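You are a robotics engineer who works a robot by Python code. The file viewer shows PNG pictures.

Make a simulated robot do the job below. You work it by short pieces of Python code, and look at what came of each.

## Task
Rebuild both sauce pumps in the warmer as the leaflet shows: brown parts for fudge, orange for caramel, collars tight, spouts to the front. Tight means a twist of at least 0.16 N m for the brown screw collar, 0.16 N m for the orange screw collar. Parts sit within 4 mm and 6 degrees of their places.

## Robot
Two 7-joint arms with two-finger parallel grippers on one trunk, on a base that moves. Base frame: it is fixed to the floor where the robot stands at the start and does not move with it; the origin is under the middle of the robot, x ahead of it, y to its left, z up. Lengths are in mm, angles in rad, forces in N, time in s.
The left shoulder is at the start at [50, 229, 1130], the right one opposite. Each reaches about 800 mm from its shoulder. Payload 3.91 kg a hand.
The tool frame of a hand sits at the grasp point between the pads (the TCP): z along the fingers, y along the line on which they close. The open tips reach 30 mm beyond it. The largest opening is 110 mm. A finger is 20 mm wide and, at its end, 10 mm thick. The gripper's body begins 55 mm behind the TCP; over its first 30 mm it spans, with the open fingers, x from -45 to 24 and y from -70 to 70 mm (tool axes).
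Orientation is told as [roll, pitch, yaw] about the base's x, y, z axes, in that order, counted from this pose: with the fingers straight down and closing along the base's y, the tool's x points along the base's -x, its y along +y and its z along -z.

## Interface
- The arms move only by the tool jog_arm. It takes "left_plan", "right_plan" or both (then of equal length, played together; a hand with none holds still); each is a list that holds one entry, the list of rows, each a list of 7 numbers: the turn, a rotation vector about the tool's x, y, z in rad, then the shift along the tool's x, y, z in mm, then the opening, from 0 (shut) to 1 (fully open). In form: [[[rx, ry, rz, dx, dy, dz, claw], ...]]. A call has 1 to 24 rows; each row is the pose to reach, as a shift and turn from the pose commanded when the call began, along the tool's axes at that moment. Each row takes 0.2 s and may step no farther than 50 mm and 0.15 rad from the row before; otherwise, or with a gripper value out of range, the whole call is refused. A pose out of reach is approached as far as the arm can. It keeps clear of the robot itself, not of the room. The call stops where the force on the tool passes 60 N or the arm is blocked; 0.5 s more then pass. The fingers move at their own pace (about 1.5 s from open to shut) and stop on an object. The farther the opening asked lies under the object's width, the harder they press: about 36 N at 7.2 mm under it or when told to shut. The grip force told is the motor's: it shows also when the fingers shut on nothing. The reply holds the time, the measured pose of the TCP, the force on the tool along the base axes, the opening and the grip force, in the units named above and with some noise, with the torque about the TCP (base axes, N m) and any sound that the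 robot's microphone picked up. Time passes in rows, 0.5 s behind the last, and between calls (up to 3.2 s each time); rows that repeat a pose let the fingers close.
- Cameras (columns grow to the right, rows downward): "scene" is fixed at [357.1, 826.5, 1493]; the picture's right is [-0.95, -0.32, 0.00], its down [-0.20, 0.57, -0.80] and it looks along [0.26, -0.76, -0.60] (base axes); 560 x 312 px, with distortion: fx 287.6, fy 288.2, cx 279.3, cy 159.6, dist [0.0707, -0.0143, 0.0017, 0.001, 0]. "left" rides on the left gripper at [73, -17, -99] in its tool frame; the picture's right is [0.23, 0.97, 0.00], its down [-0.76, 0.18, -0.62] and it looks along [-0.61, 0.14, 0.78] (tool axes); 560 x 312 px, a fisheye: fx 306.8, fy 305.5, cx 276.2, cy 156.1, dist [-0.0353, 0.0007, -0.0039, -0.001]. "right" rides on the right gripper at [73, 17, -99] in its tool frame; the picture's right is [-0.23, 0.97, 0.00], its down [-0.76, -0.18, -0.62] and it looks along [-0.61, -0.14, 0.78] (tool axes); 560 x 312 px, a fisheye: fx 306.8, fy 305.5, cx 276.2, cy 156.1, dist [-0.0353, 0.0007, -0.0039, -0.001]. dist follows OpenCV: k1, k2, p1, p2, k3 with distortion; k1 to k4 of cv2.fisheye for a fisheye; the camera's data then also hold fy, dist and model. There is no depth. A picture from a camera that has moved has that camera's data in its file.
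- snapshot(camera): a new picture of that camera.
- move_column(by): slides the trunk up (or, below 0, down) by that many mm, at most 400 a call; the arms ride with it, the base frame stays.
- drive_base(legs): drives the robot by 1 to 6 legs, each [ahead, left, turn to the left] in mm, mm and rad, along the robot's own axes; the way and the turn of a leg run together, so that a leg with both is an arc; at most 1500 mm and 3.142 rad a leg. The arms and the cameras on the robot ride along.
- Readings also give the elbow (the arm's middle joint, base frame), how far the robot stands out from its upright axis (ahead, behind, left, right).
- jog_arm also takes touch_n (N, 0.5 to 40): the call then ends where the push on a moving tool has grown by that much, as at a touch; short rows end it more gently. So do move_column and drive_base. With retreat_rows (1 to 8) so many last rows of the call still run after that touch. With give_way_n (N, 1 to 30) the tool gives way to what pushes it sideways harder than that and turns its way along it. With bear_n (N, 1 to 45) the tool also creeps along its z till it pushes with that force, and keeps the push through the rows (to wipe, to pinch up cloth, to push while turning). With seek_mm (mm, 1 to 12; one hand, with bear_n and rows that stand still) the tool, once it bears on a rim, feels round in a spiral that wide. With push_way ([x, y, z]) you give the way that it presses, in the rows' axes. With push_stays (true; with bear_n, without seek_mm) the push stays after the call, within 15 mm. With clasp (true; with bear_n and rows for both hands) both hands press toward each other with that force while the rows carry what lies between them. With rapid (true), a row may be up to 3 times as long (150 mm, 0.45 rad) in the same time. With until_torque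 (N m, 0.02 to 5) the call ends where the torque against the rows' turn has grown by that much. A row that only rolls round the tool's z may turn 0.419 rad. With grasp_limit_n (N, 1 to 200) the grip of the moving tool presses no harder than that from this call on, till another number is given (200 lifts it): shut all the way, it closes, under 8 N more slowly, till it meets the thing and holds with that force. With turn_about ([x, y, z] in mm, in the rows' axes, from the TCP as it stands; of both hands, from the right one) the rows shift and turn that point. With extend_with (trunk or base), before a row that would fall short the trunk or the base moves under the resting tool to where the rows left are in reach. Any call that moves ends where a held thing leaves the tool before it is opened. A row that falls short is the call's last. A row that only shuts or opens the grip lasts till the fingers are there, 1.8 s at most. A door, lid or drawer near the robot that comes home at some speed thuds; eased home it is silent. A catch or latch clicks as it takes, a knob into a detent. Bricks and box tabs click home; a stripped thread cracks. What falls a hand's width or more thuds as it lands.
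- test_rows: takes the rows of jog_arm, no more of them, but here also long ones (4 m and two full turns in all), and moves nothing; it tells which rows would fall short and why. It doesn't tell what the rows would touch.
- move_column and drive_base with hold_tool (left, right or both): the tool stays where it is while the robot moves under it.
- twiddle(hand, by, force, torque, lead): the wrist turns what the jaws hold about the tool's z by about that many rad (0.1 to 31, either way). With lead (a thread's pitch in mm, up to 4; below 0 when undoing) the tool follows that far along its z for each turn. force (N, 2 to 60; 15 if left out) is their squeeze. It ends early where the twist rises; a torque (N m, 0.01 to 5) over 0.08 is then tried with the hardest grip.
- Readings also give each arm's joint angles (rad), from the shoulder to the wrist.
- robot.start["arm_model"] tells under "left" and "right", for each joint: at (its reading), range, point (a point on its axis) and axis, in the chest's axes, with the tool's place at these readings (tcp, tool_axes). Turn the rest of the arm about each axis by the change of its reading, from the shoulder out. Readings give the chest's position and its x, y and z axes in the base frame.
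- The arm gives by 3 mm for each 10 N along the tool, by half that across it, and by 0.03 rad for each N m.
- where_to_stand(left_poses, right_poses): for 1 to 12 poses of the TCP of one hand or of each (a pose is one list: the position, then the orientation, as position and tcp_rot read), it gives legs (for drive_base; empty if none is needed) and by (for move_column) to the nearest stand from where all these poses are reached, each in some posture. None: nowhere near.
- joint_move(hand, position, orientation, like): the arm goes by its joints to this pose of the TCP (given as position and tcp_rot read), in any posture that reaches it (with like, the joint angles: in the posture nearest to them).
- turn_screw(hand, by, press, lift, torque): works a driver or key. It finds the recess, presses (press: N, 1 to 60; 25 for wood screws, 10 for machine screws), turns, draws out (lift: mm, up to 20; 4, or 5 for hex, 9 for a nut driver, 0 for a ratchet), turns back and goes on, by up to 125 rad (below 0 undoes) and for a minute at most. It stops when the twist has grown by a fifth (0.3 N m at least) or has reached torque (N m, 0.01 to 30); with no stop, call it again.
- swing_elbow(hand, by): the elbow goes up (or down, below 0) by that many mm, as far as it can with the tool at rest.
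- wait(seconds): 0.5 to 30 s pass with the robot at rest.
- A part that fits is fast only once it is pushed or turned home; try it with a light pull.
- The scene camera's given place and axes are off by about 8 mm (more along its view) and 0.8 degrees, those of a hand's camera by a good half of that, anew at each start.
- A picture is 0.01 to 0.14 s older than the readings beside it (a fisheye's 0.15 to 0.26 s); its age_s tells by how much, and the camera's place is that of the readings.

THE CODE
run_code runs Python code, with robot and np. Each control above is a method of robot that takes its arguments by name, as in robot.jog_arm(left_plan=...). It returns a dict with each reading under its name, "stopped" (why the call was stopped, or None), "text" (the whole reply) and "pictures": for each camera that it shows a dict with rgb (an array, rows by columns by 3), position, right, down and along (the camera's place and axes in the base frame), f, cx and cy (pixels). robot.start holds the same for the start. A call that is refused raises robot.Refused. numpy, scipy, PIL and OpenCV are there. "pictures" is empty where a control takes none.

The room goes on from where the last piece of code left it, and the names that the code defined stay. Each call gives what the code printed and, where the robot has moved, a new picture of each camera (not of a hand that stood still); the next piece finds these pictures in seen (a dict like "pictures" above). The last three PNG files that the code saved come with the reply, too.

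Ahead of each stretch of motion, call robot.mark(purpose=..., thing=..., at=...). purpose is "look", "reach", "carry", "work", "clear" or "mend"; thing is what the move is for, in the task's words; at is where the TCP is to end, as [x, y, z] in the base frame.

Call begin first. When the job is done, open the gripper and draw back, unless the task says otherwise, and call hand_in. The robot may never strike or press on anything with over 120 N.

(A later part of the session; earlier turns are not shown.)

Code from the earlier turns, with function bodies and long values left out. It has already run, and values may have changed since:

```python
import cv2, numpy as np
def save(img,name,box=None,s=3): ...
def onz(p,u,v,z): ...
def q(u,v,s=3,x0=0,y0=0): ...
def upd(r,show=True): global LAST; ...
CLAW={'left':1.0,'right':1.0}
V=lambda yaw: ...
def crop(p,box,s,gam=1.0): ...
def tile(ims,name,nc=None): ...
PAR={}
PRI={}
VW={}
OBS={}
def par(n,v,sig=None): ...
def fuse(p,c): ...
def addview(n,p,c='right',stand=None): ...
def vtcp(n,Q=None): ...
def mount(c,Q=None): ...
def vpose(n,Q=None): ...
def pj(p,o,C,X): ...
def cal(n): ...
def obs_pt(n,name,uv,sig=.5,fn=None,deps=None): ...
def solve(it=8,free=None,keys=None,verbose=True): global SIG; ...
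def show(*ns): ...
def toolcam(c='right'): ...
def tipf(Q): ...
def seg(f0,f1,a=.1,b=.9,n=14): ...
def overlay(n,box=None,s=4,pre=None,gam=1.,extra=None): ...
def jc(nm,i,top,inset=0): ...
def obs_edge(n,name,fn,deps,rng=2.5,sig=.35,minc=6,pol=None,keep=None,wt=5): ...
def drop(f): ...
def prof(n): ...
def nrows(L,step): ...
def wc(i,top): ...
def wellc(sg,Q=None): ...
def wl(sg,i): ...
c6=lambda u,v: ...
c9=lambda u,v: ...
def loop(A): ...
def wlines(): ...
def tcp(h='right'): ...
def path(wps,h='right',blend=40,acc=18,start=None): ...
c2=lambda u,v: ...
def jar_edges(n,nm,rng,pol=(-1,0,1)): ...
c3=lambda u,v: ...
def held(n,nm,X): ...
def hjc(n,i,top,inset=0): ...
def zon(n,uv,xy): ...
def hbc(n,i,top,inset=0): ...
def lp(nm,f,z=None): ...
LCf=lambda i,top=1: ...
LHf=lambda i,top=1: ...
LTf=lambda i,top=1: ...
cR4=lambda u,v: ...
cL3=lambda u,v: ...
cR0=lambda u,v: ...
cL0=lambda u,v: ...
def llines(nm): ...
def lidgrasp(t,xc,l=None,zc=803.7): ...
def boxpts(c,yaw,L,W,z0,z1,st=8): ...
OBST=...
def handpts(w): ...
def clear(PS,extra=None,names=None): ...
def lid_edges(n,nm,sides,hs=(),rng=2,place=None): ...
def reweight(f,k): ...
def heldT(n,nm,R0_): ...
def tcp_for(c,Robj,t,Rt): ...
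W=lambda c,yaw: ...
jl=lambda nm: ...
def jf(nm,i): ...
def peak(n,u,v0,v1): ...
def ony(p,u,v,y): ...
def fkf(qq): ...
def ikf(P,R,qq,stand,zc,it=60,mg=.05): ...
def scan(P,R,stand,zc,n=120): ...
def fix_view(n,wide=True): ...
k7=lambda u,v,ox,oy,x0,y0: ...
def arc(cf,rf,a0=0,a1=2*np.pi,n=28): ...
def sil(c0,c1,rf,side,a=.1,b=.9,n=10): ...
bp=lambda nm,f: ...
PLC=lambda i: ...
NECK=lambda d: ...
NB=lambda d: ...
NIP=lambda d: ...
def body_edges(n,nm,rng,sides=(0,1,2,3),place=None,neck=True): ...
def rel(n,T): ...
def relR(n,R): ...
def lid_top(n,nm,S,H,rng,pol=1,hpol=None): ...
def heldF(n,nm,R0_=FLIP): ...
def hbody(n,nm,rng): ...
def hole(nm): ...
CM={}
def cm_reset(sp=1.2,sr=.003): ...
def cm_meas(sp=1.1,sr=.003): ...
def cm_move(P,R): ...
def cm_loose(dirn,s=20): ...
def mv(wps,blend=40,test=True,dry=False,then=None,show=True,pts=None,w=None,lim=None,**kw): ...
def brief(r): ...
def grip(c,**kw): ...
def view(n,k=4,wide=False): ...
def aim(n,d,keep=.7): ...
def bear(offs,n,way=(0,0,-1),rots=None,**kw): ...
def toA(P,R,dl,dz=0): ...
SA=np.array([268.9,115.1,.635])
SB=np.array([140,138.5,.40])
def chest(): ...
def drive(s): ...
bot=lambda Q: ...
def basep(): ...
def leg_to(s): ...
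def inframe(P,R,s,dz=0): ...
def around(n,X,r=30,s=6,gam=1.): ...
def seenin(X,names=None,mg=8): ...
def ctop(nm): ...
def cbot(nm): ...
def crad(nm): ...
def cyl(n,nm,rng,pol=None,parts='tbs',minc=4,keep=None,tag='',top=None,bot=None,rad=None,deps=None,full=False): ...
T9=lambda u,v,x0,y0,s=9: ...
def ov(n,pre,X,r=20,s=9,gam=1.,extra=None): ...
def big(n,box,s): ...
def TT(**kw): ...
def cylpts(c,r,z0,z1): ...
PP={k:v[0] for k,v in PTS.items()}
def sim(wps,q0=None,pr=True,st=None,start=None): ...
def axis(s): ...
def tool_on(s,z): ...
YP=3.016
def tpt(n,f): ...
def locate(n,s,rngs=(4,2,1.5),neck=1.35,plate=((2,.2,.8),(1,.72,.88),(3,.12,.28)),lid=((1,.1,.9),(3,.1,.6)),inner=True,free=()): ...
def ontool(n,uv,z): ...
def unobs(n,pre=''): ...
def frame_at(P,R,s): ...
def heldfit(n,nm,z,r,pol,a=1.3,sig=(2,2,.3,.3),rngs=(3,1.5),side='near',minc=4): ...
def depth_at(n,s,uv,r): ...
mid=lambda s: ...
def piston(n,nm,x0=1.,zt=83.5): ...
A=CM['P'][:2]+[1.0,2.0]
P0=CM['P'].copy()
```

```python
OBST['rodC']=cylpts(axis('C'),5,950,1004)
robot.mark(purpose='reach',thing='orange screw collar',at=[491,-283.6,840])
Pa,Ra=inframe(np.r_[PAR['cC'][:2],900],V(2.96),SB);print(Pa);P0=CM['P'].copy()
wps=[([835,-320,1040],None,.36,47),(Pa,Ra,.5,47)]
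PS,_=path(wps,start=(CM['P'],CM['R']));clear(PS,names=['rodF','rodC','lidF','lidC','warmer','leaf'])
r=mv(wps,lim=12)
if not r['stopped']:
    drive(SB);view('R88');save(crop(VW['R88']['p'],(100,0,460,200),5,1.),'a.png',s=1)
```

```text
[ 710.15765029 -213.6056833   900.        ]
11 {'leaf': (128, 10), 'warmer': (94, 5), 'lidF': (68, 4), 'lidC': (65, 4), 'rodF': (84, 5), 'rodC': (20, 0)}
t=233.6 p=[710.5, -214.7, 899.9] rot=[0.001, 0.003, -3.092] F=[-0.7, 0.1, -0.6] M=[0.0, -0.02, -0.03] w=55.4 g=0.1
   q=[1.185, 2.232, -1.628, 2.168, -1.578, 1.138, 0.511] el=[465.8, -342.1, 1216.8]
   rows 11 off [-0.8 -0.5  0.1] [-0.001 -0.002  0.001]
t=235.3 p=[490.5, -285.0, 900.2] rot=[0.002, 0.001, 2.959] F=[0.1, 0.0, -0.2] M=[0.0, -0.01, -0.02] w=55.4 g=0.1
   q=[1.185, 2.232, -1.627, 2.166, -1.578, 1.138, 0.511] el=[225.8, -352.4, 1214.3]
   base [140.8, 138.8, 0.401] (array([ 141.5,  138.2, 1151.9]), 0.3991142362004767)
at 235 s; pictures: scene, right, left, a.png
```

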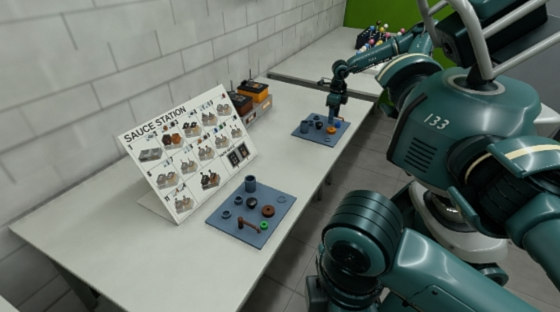

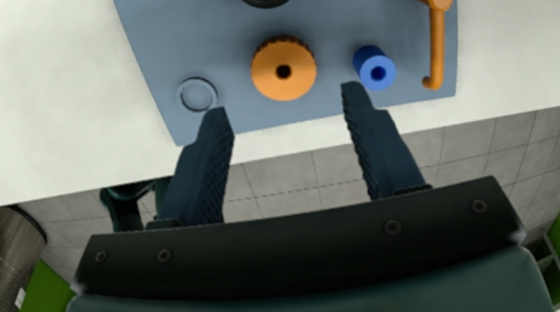

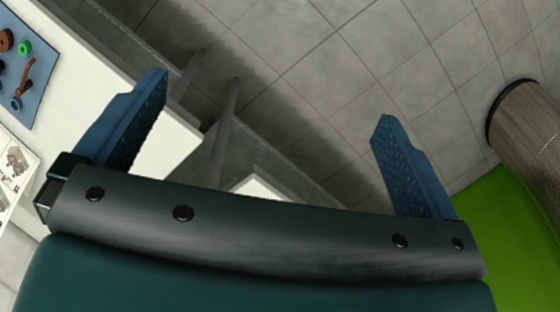

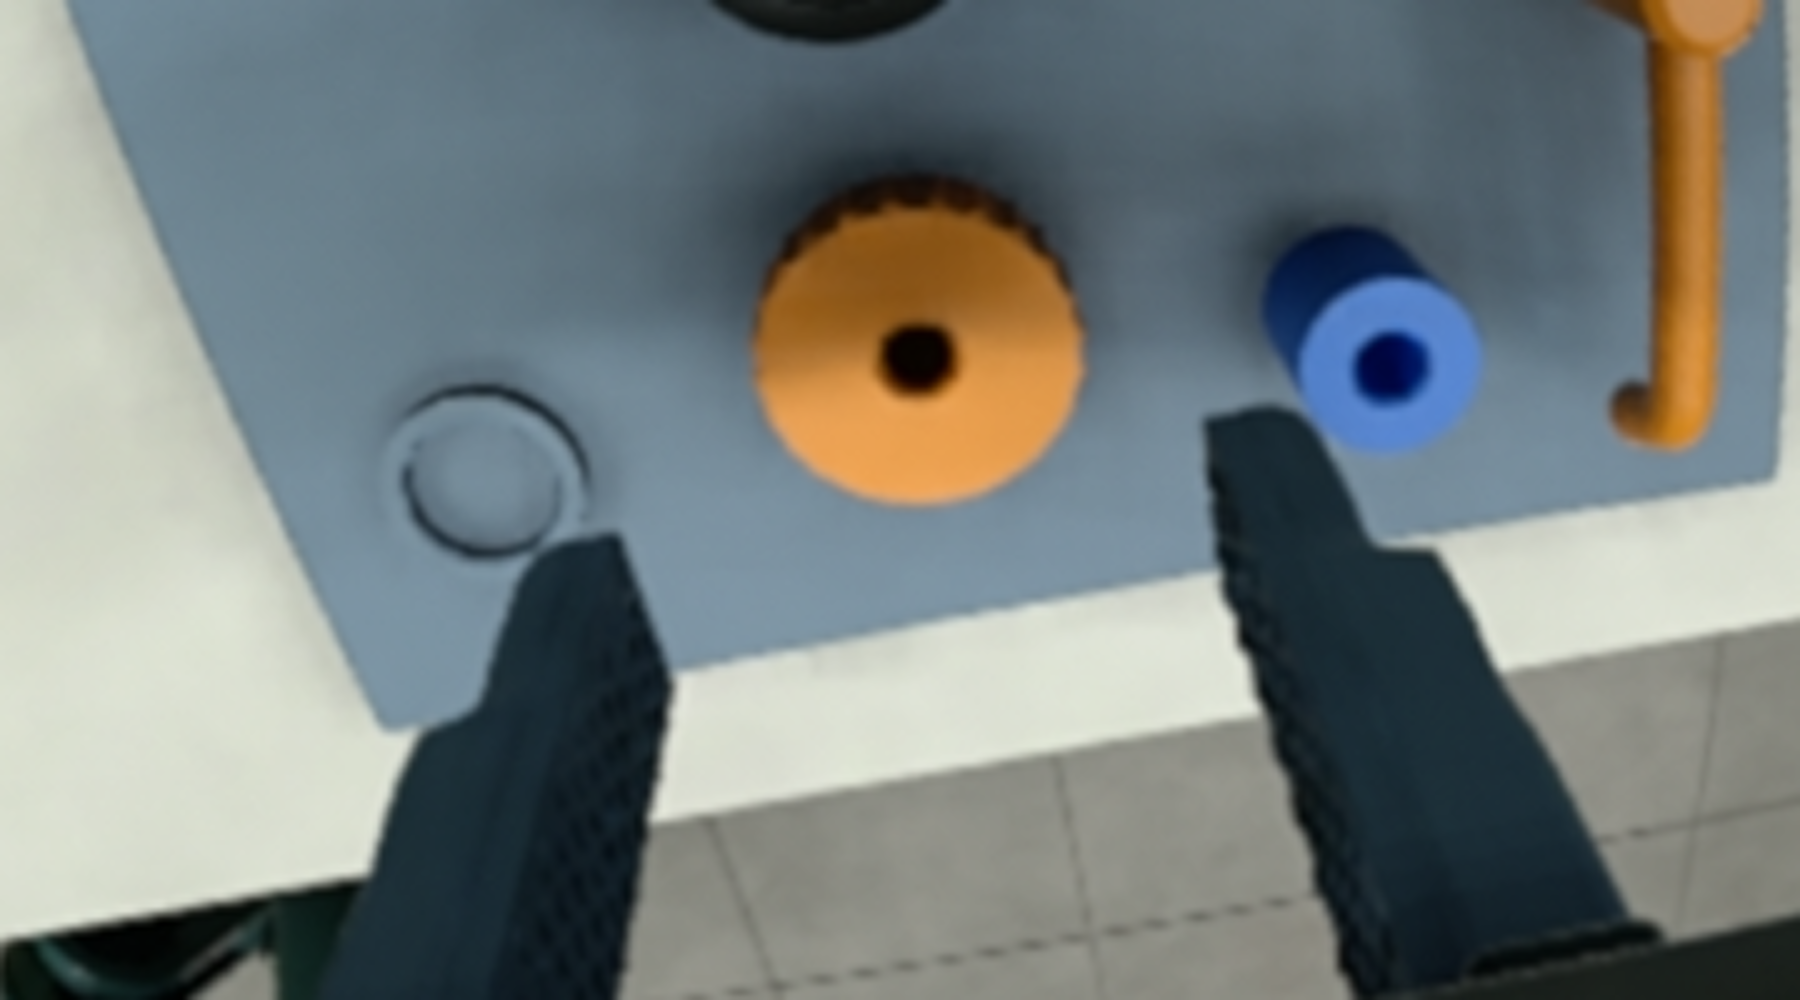

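```python
X=onz(cal('R88'),*q(918,359,5,100,0),822);print(X,vtcp('R88')[0],CM['P'])
T=np.r_[.7*PAR['cC'][:2]+.3*X[:2],840.];A=aim('R88',T-vtcp('R88')[0],.4);print(A)
mv([(A+[0,0,22],V(2.96),.47,20),(A,None,.46,12)],blend=10,then=0.)
view('R89');save(crop(VW['R89']['p'],(180,0,390,200),5,.8),'a.png',s=1)
```

```text
[ 491.68573728 -285.10868444  822.        ] [ 491.04177757 -284.75237912  900.58511518] [ 491.78890641 -284.71205494  900.50878664]
[ 491.51765393 -284.04386141  839.96946858]
t=238.1 p=[490.0, -281.8, 839.4] rot=[0.002, 0.001, 2.96] F=[0.5, 0.4, 0.6] M=[0.01, 0.02, 0.0] w=38.1 g=35.6
   q=[1.182, 2.122, -1.819, 2.103, -1.698, 0.969, 0.576] el=[257.3, -359.0, 1202.0]
   rows 7 off [-0.9  1.3  0. ] [-0.002 -0.    -0.   ]
at 238 s; pictures: scene, right, a.png
```

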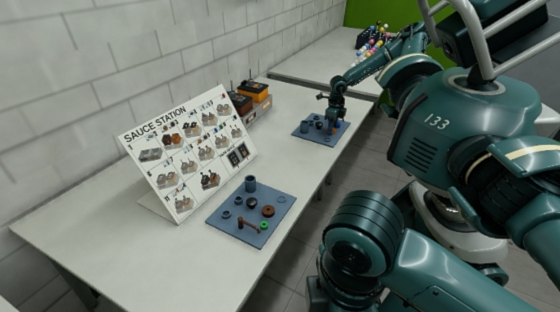

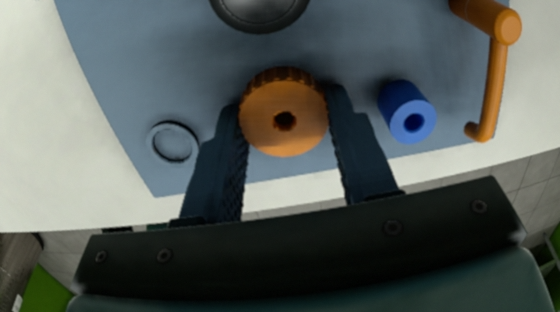

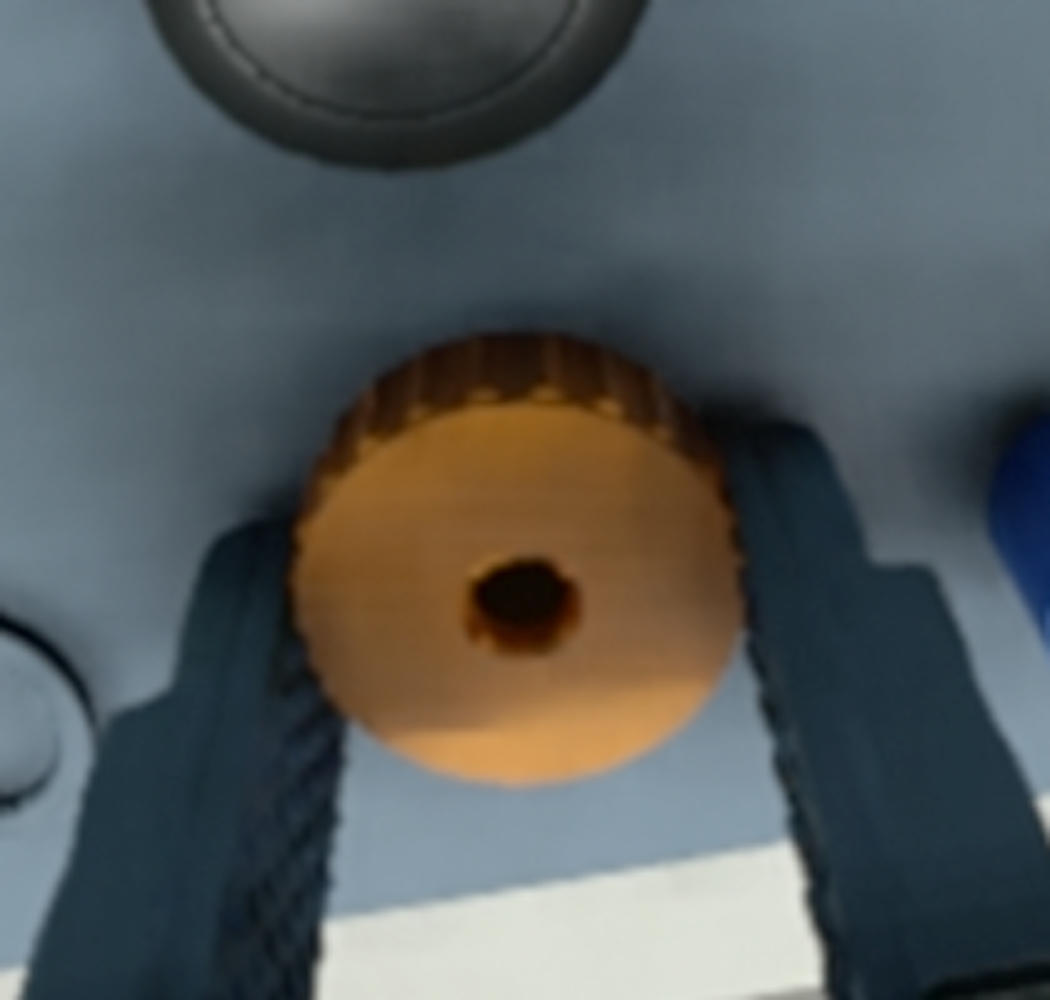

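```python
hc=ontool('R89',q(522,606,5,180,0),17.7);print(hc)
robot.mark(purpose='carry',thing='orange screw collar',at=tool_on('C',977).tolist())
OBST.pop('collarC');P0=CM['P'].copy()
Pa,Ra=inframe(np.r_[PAR['tC'][:2],1056]-V(YP)@np.array([hc[0],hc[1],0]),V(YP),SA)
COL=cylpts([0,0],21,18,38)
wps=[(P0+[0,0,45],None,0,28),(P0+[55,-70,140],None,0,47),(Pa,Ra,0,47)]
r=mv(wps,blend=30,lim=10,pts=COL,w=39);view('R90')
if not r['stopped'] and r['right_gripper_width']>35:
    drive(SA);view('R91',wide=True);tile([crop(VW[n]['p'],(200,0,380,180),5,1.) for n in ('R90','R91')],'a.png',2)
```

```text
[ 2.05743126 -0.15208447 17.7       ]
t=240.9 p=[651.6, -496.0, 1057.0] rot=[0.001, -0.003, 2.781] F=[0.0, -0.3, -0.9] M=[0.0, -0.01, 0.0] w=38.1 g=35.0
   q=[1.086, 1.541, -0.518, 0.665, -2.042, 1.899, -0.202] el=[418.2, -326.5, 1160.3]
   rows 12 off [1.1 0.3 0.7] [0.001 0.002 0.001]
t=242.6 p=[911.1, -387.2, 1055.5] rot=[0.001, -0.002, 3.014] F=[0.3, -0.6, -1.1] M=[0.0, 0.06, -0.02] w=38.1 g=36.1
   q=[1.086, 1.543, -0.52, 0.667, -2.042, 1.897, -0.202] el=[646.6, -273.1, 1155.6]
   base [262.8, 111.5, 0.631] (array([ 266.7,  113. , 1150.4]), 0.6340013945694765)
at 243 s; pictures: scene, right, left, a.png
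```

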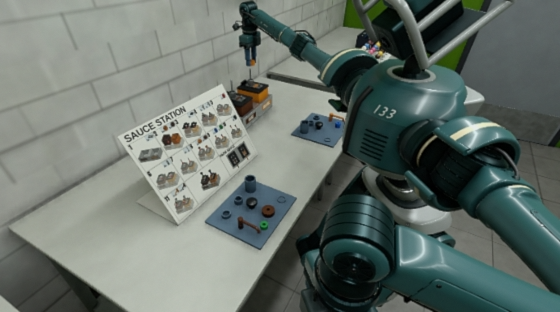

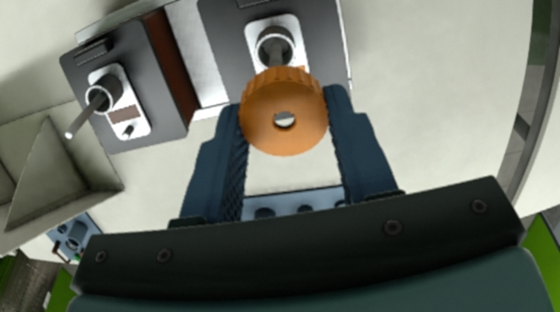

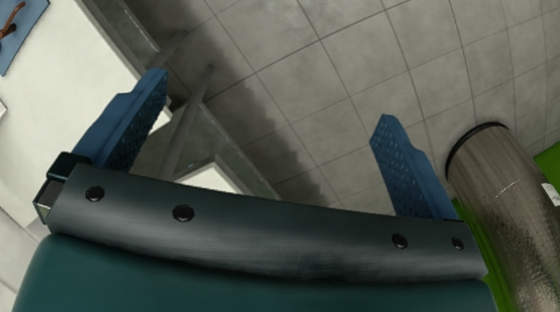

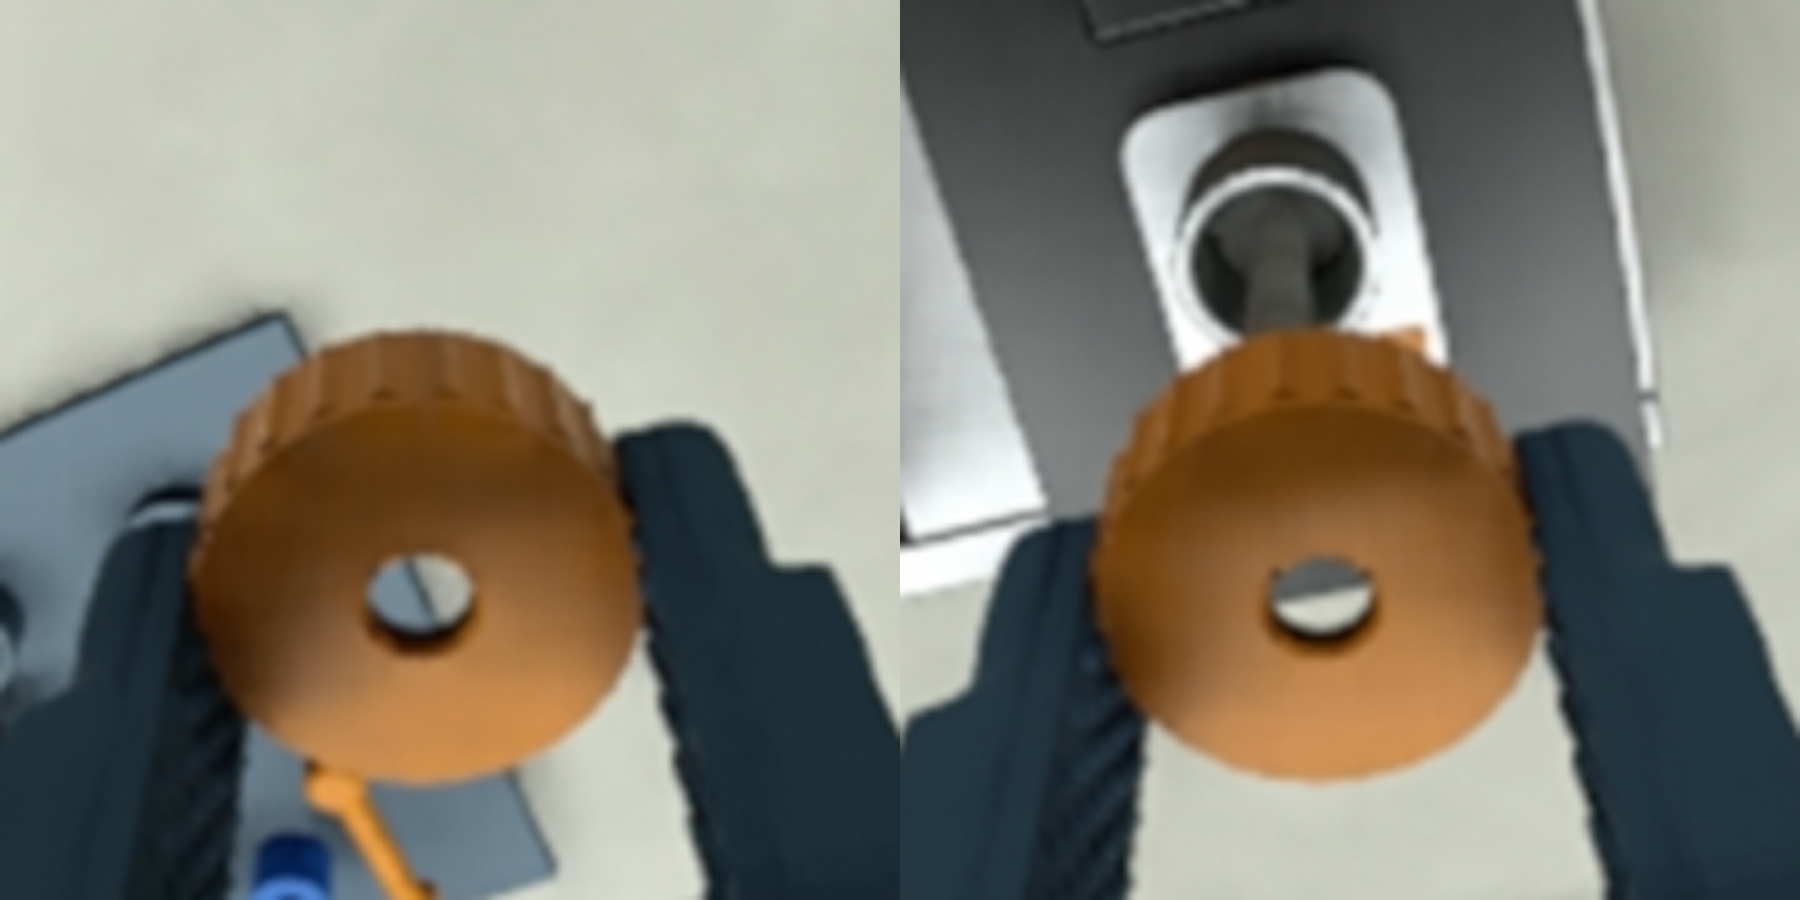

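```python
def collarfit(n,nm,z0,pol=(-1,0,1)):
    par(nm,[1,0,z0,20.3,4.7],[3,2,.8,.5,.4]);top=tpt(n,lambda Q:Q[nm][:3])
    for rng in (4,2,1.2):
        obs_edge(n,nm+'t',arc(top,crad(nm),2.3,3.85,14),[nm],rng,pol=pol,minc=4,wt=8)
        obs_edge(n,nm+'h',arc(top,lambda Q:Q[nm][4],-1.2,1.2,10),[nm],rng,pol=tuple(-np.array(pol)),minc=4,wt=8)
        obs_edge(n,nm+'b',arc(tpt(n,lambda Q:Q[nm][:3]+[0,0,19.4]),lambda Q:Q[nm][3]+.2,-.8,.8,12),[nm],rng,pol=pol,minc=4,wt=3)
        solve(free=[nm],verbose=False)
    print(nm,PAR[nm].round(2),SIG[nm].round(2));return PAR[nm]
hc=collarfit('R90','hcC',17.7)
locate('R91','C',neck=1.4,lid=((1,.1,.5),(3,.1,.55)),rngs=(4,2.5,1.5))
T=np.r_[PAR['tC'][:2],1025.5]-V(YP)@np.array([hc[0],hc[1],0]);print(T,tcp()[0],CM['P'])
r=mv([(np.r_[T[:2]+[.6,.5],1044],V(YP),0,8),(T+[.6,.5,0],None,0,8)],blend=4,test=False)
view('R92',wide=True)
tile([overlay(n,(200,0,380,180),5) for n in ('R90','R92')],'a.png',2)
```

```text
hcC [ 1.18 -0.54 18.09 19.55  5.57] [0.45 0.13 0.75 0.16 0.1 ]
R91 view shift [-0.681  0.593  0.433  0.     0.001  0.   ] true tcp [ 910.56 -386.1  1055.5 ]
[ 913.96461071 -383.38724041 1025.5       ] [ 911.48481883 -386.71063028 1055.15547456] [ 910.81023691 -387.08004251 1054.58407241]
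t=244.5 p=[914.1, -381.0, 1027.0] rot=[0.001, 0.0, 3.016] F=[0.5, 0.2, 0.2] M=[0.02, 0.02, 0.0] w=38.1 g=35.6
   q=[0.927, 1.607, -0.661, 0.717, -1.759, 1.761, -0.138] el=[635.0, -283.9, 1164.2]
   rows 5 off [0.  1.7 0.8] [-0. -0.  0.]
at 245 s; pictures: scene, right, a.png
```

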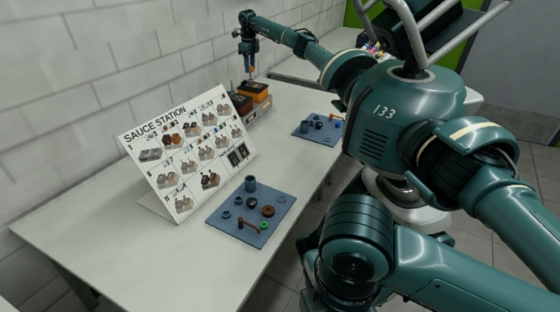

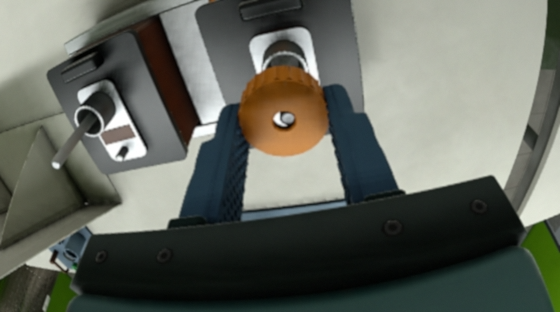

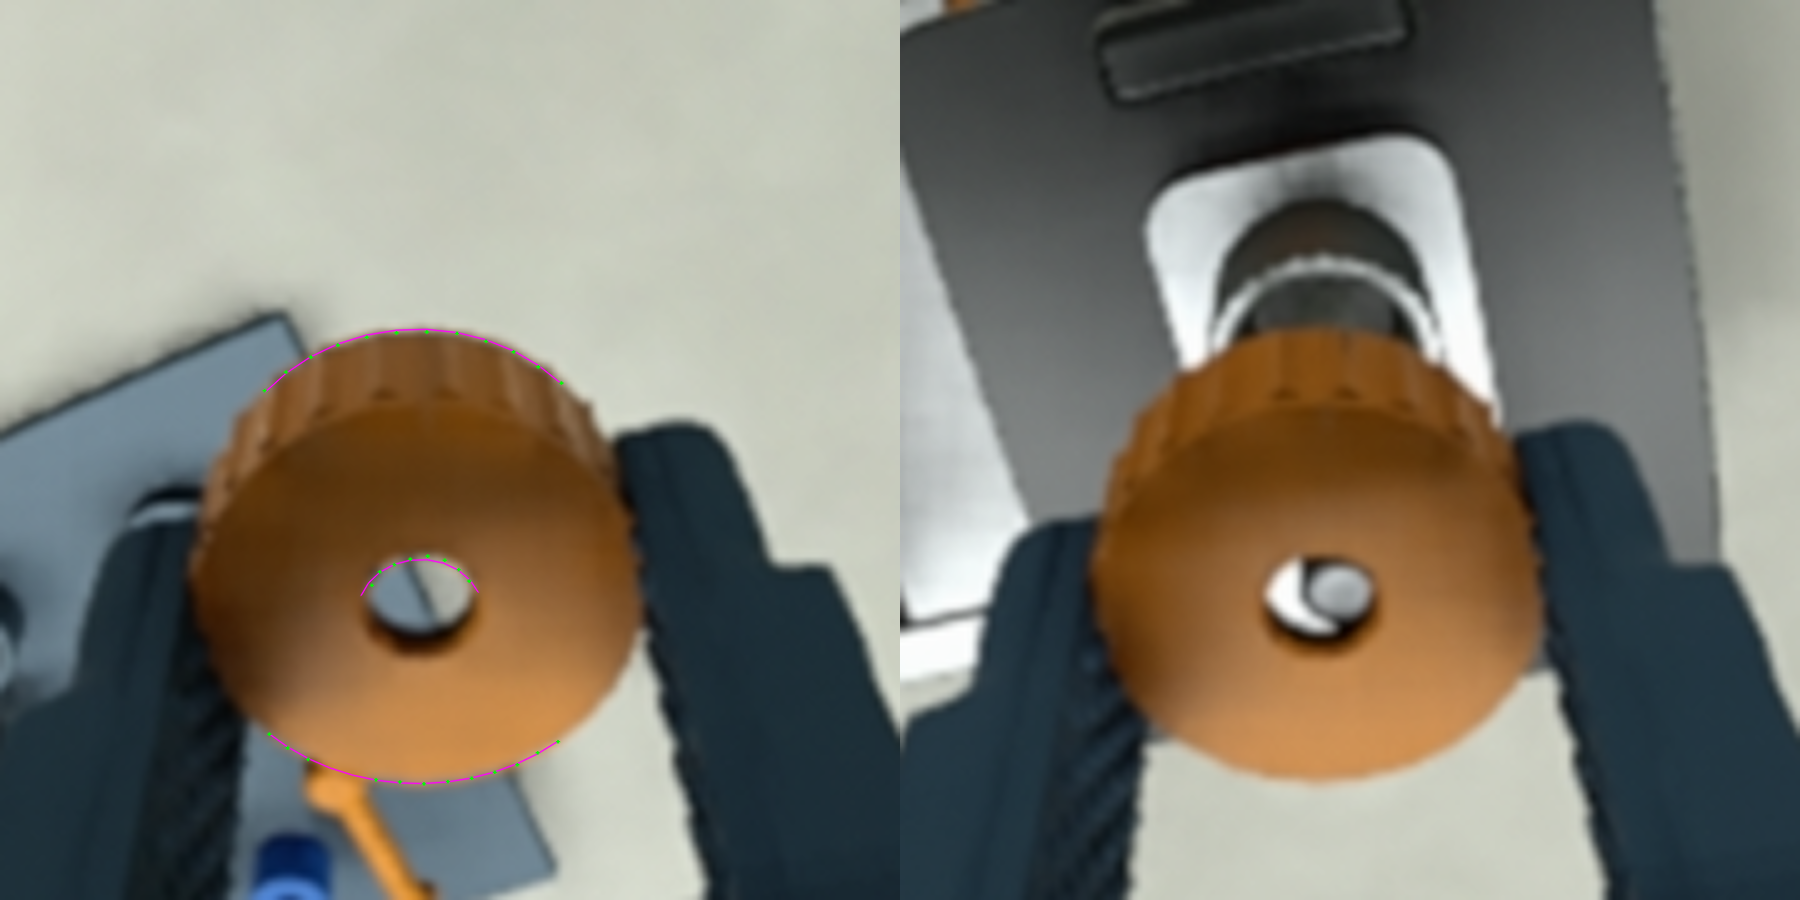

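```python
locate('R92','C',neck=1.1,lid=((1,.1,.5),(3,.1,.55)),rngs=(4,2.5,1.5))
circ=lambda c,r:[np.array(c)+r*np.array([np.cos(a),np.sin(a),0]) for a in np.linspace(0,2*np.pi,30)]
ex=[circ(PAR['tC'],3.1),circ(bp('pC',NIP)(PAR),3.5)]
save(overlay('R92',(264,100,304,140),20,'x',.8,ex),'a.png',s=1)
zt=vtcp('R92')[0][2]-PAR['tC'][2];print(zt,ontool('R92',q(440,590,5,200,0),zt),[ontool('R92',q(421,595,5,200,0),z).round(2) for z in (18,19.5,21)])
print(vtcp('R92')[1].T@(PAR['tC']-vtcp('R92')[0]),tcp()[0],CM['P'])
```

```text
R92 view shift [ 4.190e-01  1.050e-01 -1.537e+00  0.000e+00  0.000e+00 -1.000e-03] true tcp [ 914.99 -381.31 1024.88]
22.62132284156155 [ 0.39783255  1.27167568 22.62132284] [array([ 3.02, -0.03, 18.  ]), array([ 2.12, -0.2 , 19.5 ]), array([ 1.22, -0.37, 21.  ])]
[ 0.42386529  1.65275086 22.62128608] [ 914.57822888 -381.22641174 1026.30796825] [ 914.57476656 -382.27585327 1025.80923929]
at 245 s; pictures: a.png
```

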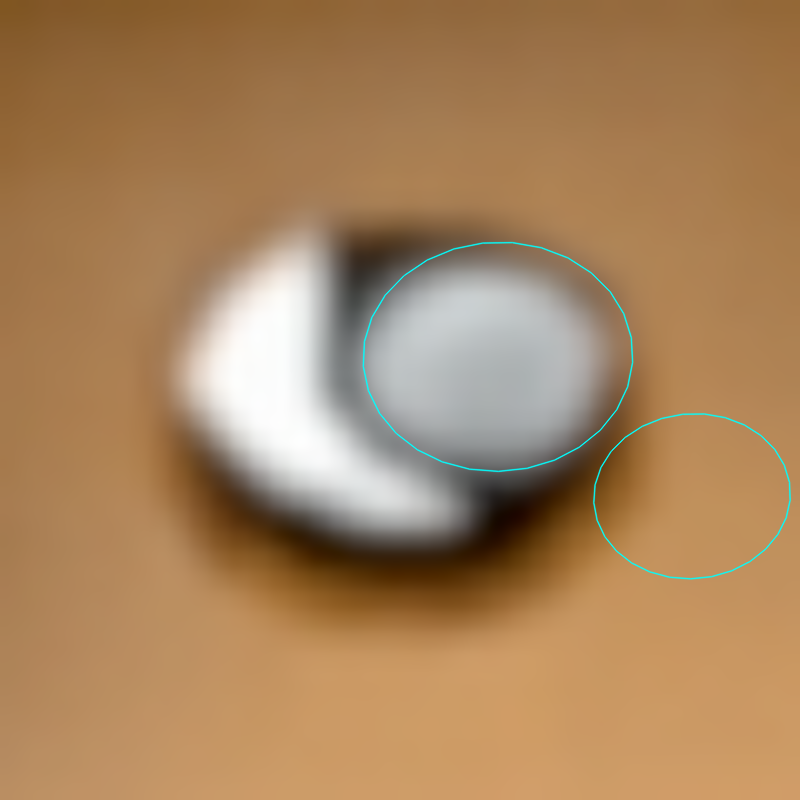

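```python
r=mv([([913.5,-383.8,1025],None,0,2.5),([913.6,-383.6,1015],None,0,4),([914.3,-382.9,994],None,0,10),([914.3,-382.9,970],None,0,4)],blend=1,touch_n=4,test=False)
view('R93',wide=True);locate('R93','C',neck=0,plate=((2,.2,.8),),lid=((1,.1,.9),(3,.1,.55),(2,.55,.9)),rngs=(4,2.5,1.5))
save(overlay('R93',(160,0,400,200),4),'a.png',s=1)
```

```text
t=247.8 p=[913.6, -382.3, 980.4] rot=[0.0, 0.002, 3.016] F=[-0.4, 0.7, 1.7] M=[0.05, -0.06, 0.03] w=38.1 g=35.6
   q=[0.826, 1.653, -0.883, 0.756, -1.491, 1.571, -0.117] el=[624.6, -291.9, 1167.7] 
   STOP: stopped in row 12 (right hand): the force on the tool changed by as much as was asked; the commanded pose now 
   rows 13 off [-0.2  0.6  0. ] [ 0.    -0.002 -0.   ]
R93 view shift [-0.37  -0.315 -1.326  0.     0.    -0.   ] true tcp [ 913.51 -382.45  978.21]
at 248 s; pictures: scene, right, a.png
```

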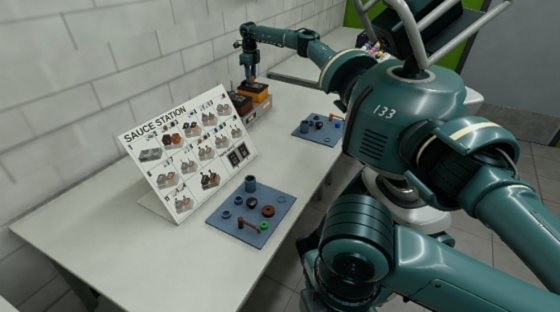

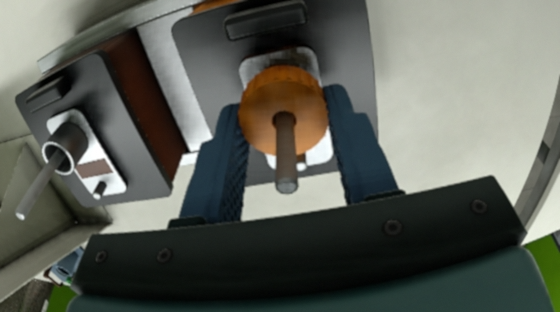

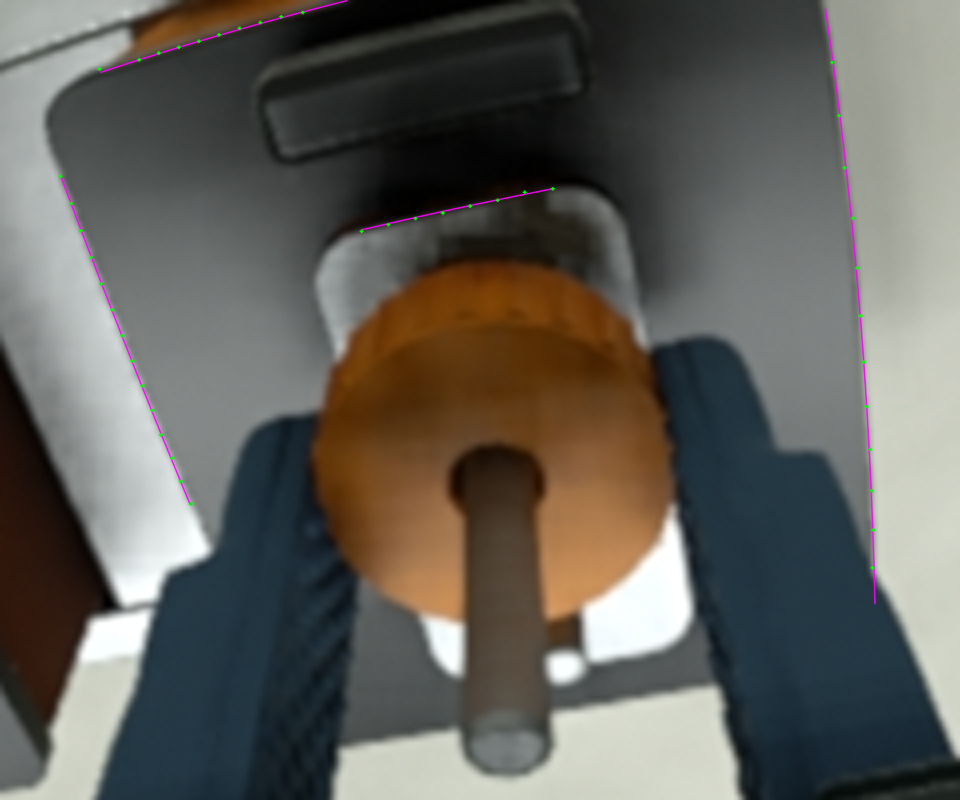

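```python
robot.mark(purpose='work',thing='orange screw collar',at=tool_on('C',973).tolist())
P0=CM['P'].copy();print(P0)
r=mv([(P0,None,.42,5),([916.3,-382.4,P0[2]+1.0],V(YP),.42,2.5)],blend=0,test=False)
view('R94',wide=True);locate('R94','C',neck=0,plate=((2,.2,.8),),lid=((1,.1,.9),(3,.1,.55),(2,.55,.9)),rngs=(4,2.5,1.5))
save(overlay('R94',(160,0,400,200),4),'a.png',s=1)
```

```text
[ 914.2473645  -382.74713025  979.67714887]
t=248.8 p=[913.9, -381.8, 980.6] rot=[0.0, 0.0, 3.016] F=[0.0, 0.0, 0.2] M=[0.03, 0.01, 0.04] w=46.3 g=0.0
   q=[0.829, 1.646, -0.871, 0.749, -1.506, 1.58, -0.119] el=[628.5, -289.2, 1166.5]
   rows 2 off [-1.7  0.6 -0.6] [ 0. -0.  0.]
R94 view shift [-0.262 -0.608 -0.968  0.     0.     0.   ] true tcp [ 914.6  -382.23  979.05]
at 249 s; pictures: scene, right, a.png
```

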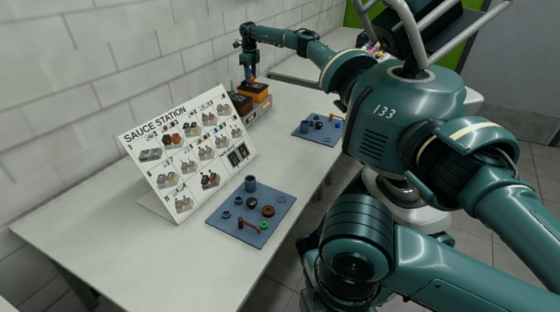

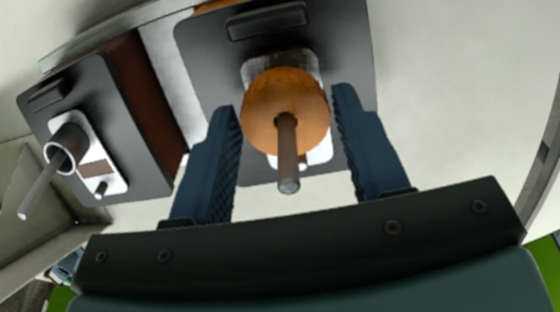

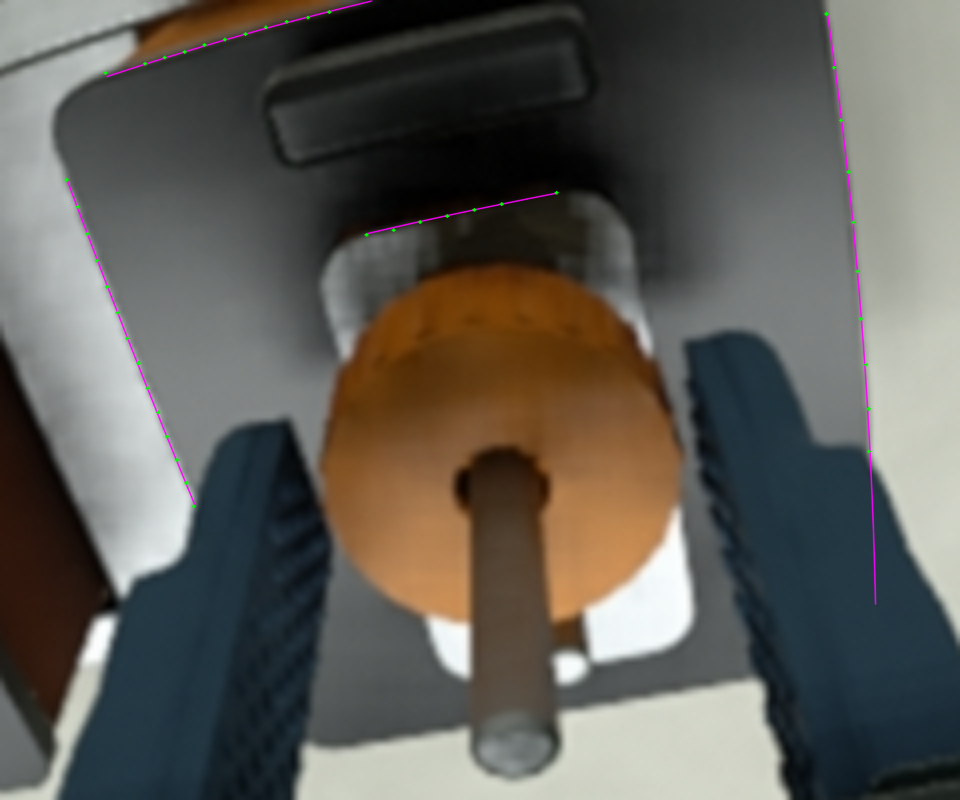

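```python
r=upd(robot.twiddle(hand='right',by=20,force=15,torque=.25,lead=2.5),False);brief(r);print(r['text'].split('stops so far')[1])
cm_reset();CLAW['right']=r['right_gripper_width']/110
view('R95',wide=True);save(crop(VW['R95']['p'],(0,0,560,312),3,.9),'a.png',s=1)
```

```text
t=311.1 p=[917.1, -384.8, 975.2] rot=[-0.013, -0.007, 0.384] F=[0.1, 0.3, 0.4] M=[0.0, -0.02, 0.0] w=59.1 g=0.0
   q=[-0.01, 1.799, -0.546, 0.747, -1.004, 1.374, 2.45] el=[636.0, -276.0, 1209.1] 
   fingers rolled: 18.326 
   strokes: 7
: 2
fingers rolled: 18.326
strokes: 7
at 311 s; pictures: scene, right, a.png
```

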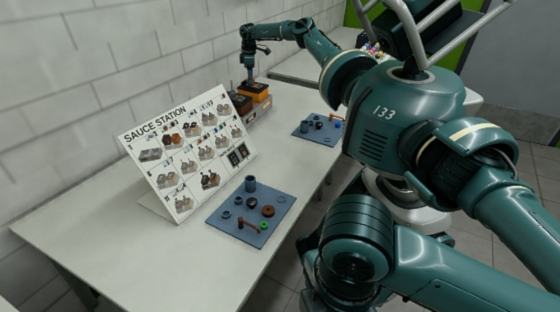

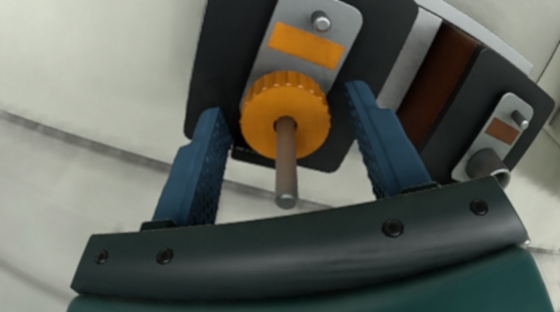

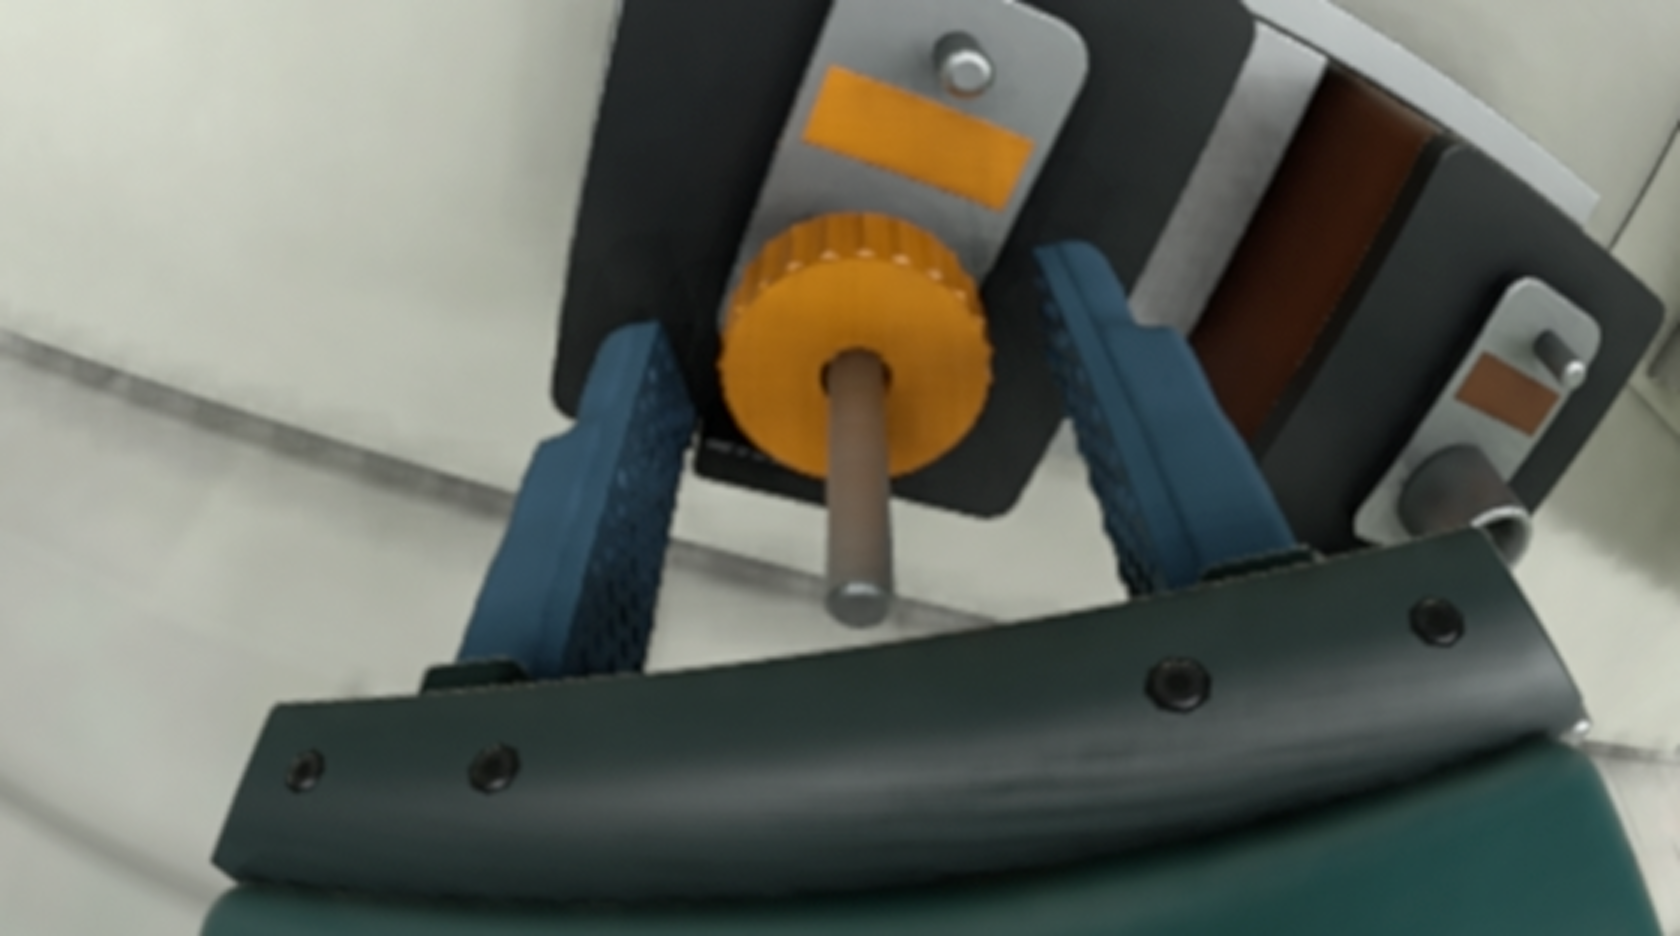

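```python
print(r['text']);print(r['stopped'],[k for k in r.keys()])
def collar_on(n,s,nm,z0,pol=(-1,0,1),arcs=((1.7,2.6),(3.7,4.6)),free=()):
    par(nm,[*PAR['p'+s][:2],z0,19.55,19.4],[.5,.5,6,.15,.3])
    for rng in (5,3,1.5):
        for i,(a,b) in enumerate(arcs): obs_edge(n,nm+'t%d'%i,arc(ctop(nm),crad(nm),a,b,8),[nm],rng,pol=pol,minc=4,wt=4)
        obs_edge(n,nm+'b',arc(cbot(nm),lambda Q:Q[nm][3]+.2,-.8,.8,12),[nm],rng,pol=pol,minc=4,wt=6)
        solve(free=[nm,*free],verbose=False)
    print(n,nm,PAR[nm].round(2),SIG[nm].round(2))
obs_pt('R95','pCn',q(966,70),.5,bp('pC',NIP),['pC','bdim']);solve(free=['v_R95'],verbose=False)
for rng in (4,2,1.5):
    for i,a,b in ((1,.12,.5),(3,.5,.85)): obs_edge('R95','pCp%d'%i,seg(bp('pC',PLC(i)),bp('pC',PLC((i+1)%4)),a,b),['pC','bdim'],rng,pol=-1,minc=5)
    lid_top('R95','lC',[(1,.3,.9),(3,.1,.25),(3,.6,.9),(2,.75,.9)],[],rng)
    solve(free=['v_R95'],verbose=False)
print(PAR['v_R95'].round(3),vtcp('R95')[0])
collar_on('R94','C','kC0',961);collar_on('R95','C','kC1',956)
tile([overlay(n,(160,0,440,220),3) for n in ('R94','R95')],'a.png',2)
```

```text
time: 311.1
left_position: [348.5, 642.9, 1080.6]
left_tcp_rot: [0.0, -0.002, 0.637]
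left_wrist_force: [-0.9, 0.1, -0.6]
left_mean force: [0.07, -0.03, -0.08]
left_moment: [0.0, 0.0, 0.02]
left_gripper_width: 110.1
left_gripper_force: 0.0
left_joint angles: [1.88, 1.342, -1.52, 1.925, -1.379, 1.871, -2.524]
left_elbow: [64.9, 617.2, 1178.2]
right_position: [917.1, -384.8, 975.2]
right_tcp_rot: [-0.013, -0.007, 0.384]
right_wrist_force: [0.1, 0.3, 0.4]
right_mean force: [0.01, 0.3, 0.05]
right_moment: [0.0, -0.02, 0.0]
right_gripper_width: 59.1
right_gripper_force: 0.0
right_joint angles: [-0.01, 1.799, -0.546, 0.747, -1.004, 1.374, 2.45]
right_elbow: [636.0, -276.0, 1209.1]
trunk travel left (down, up): [-371.0, 132.0]
robot x, y, heading: [263.3, 111.4, 0.631]
stands out: [427.0, 295.0, 588.0, 845.0]
chest position: [265.5, 113.6, 1149.0]
chest axes: [[0.8055, 0.5926, 0.0], [-0.5926, 0.8055, 0.0], [0.0, 0.0, 1.0]]
stops so far: 2
fingers rolled: 18.326
strokes: 7
None ['stopped', 'text', 'time', 'left_position', 'left_tcp_rot', 'left_wrist_force', 'left_mean force', 'left_moment', 'left_gripper_width', 'left_gripper_force', 'left_joint angles', 'left_elbow', 'right_position', 'right_tcp_rot', 'right_wrist_force', 'right_mean force', 'right_moment', 'right_gripper_width', 'right_gripper_force', 'right_joint angles', 'right_elbow', 'trunk travel left (down, up)', 'robot x, y, heading', 'stands out', 'chest position', 'chest axes', 'stops so far', 'fingers rolled', 'strokes', 'pictures']
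[-2.678e+00 -5.920e-01  2.830e-01  1.000e-03  2.000e-03  1.000e-03] [ 914.00044549 -384.2286354   975.24738042]
R94 kC0 [ 915.71 -382.39  961.64   19.49   19.27] [0.35 0.13 0.6  0.11 0.28]
R95 kC1 [ 915.99 -383.97  956.72   19.66   19.36] [0.36 0.13 0.59 0.12 0.28]
at 311 s; pictures: a.png
```

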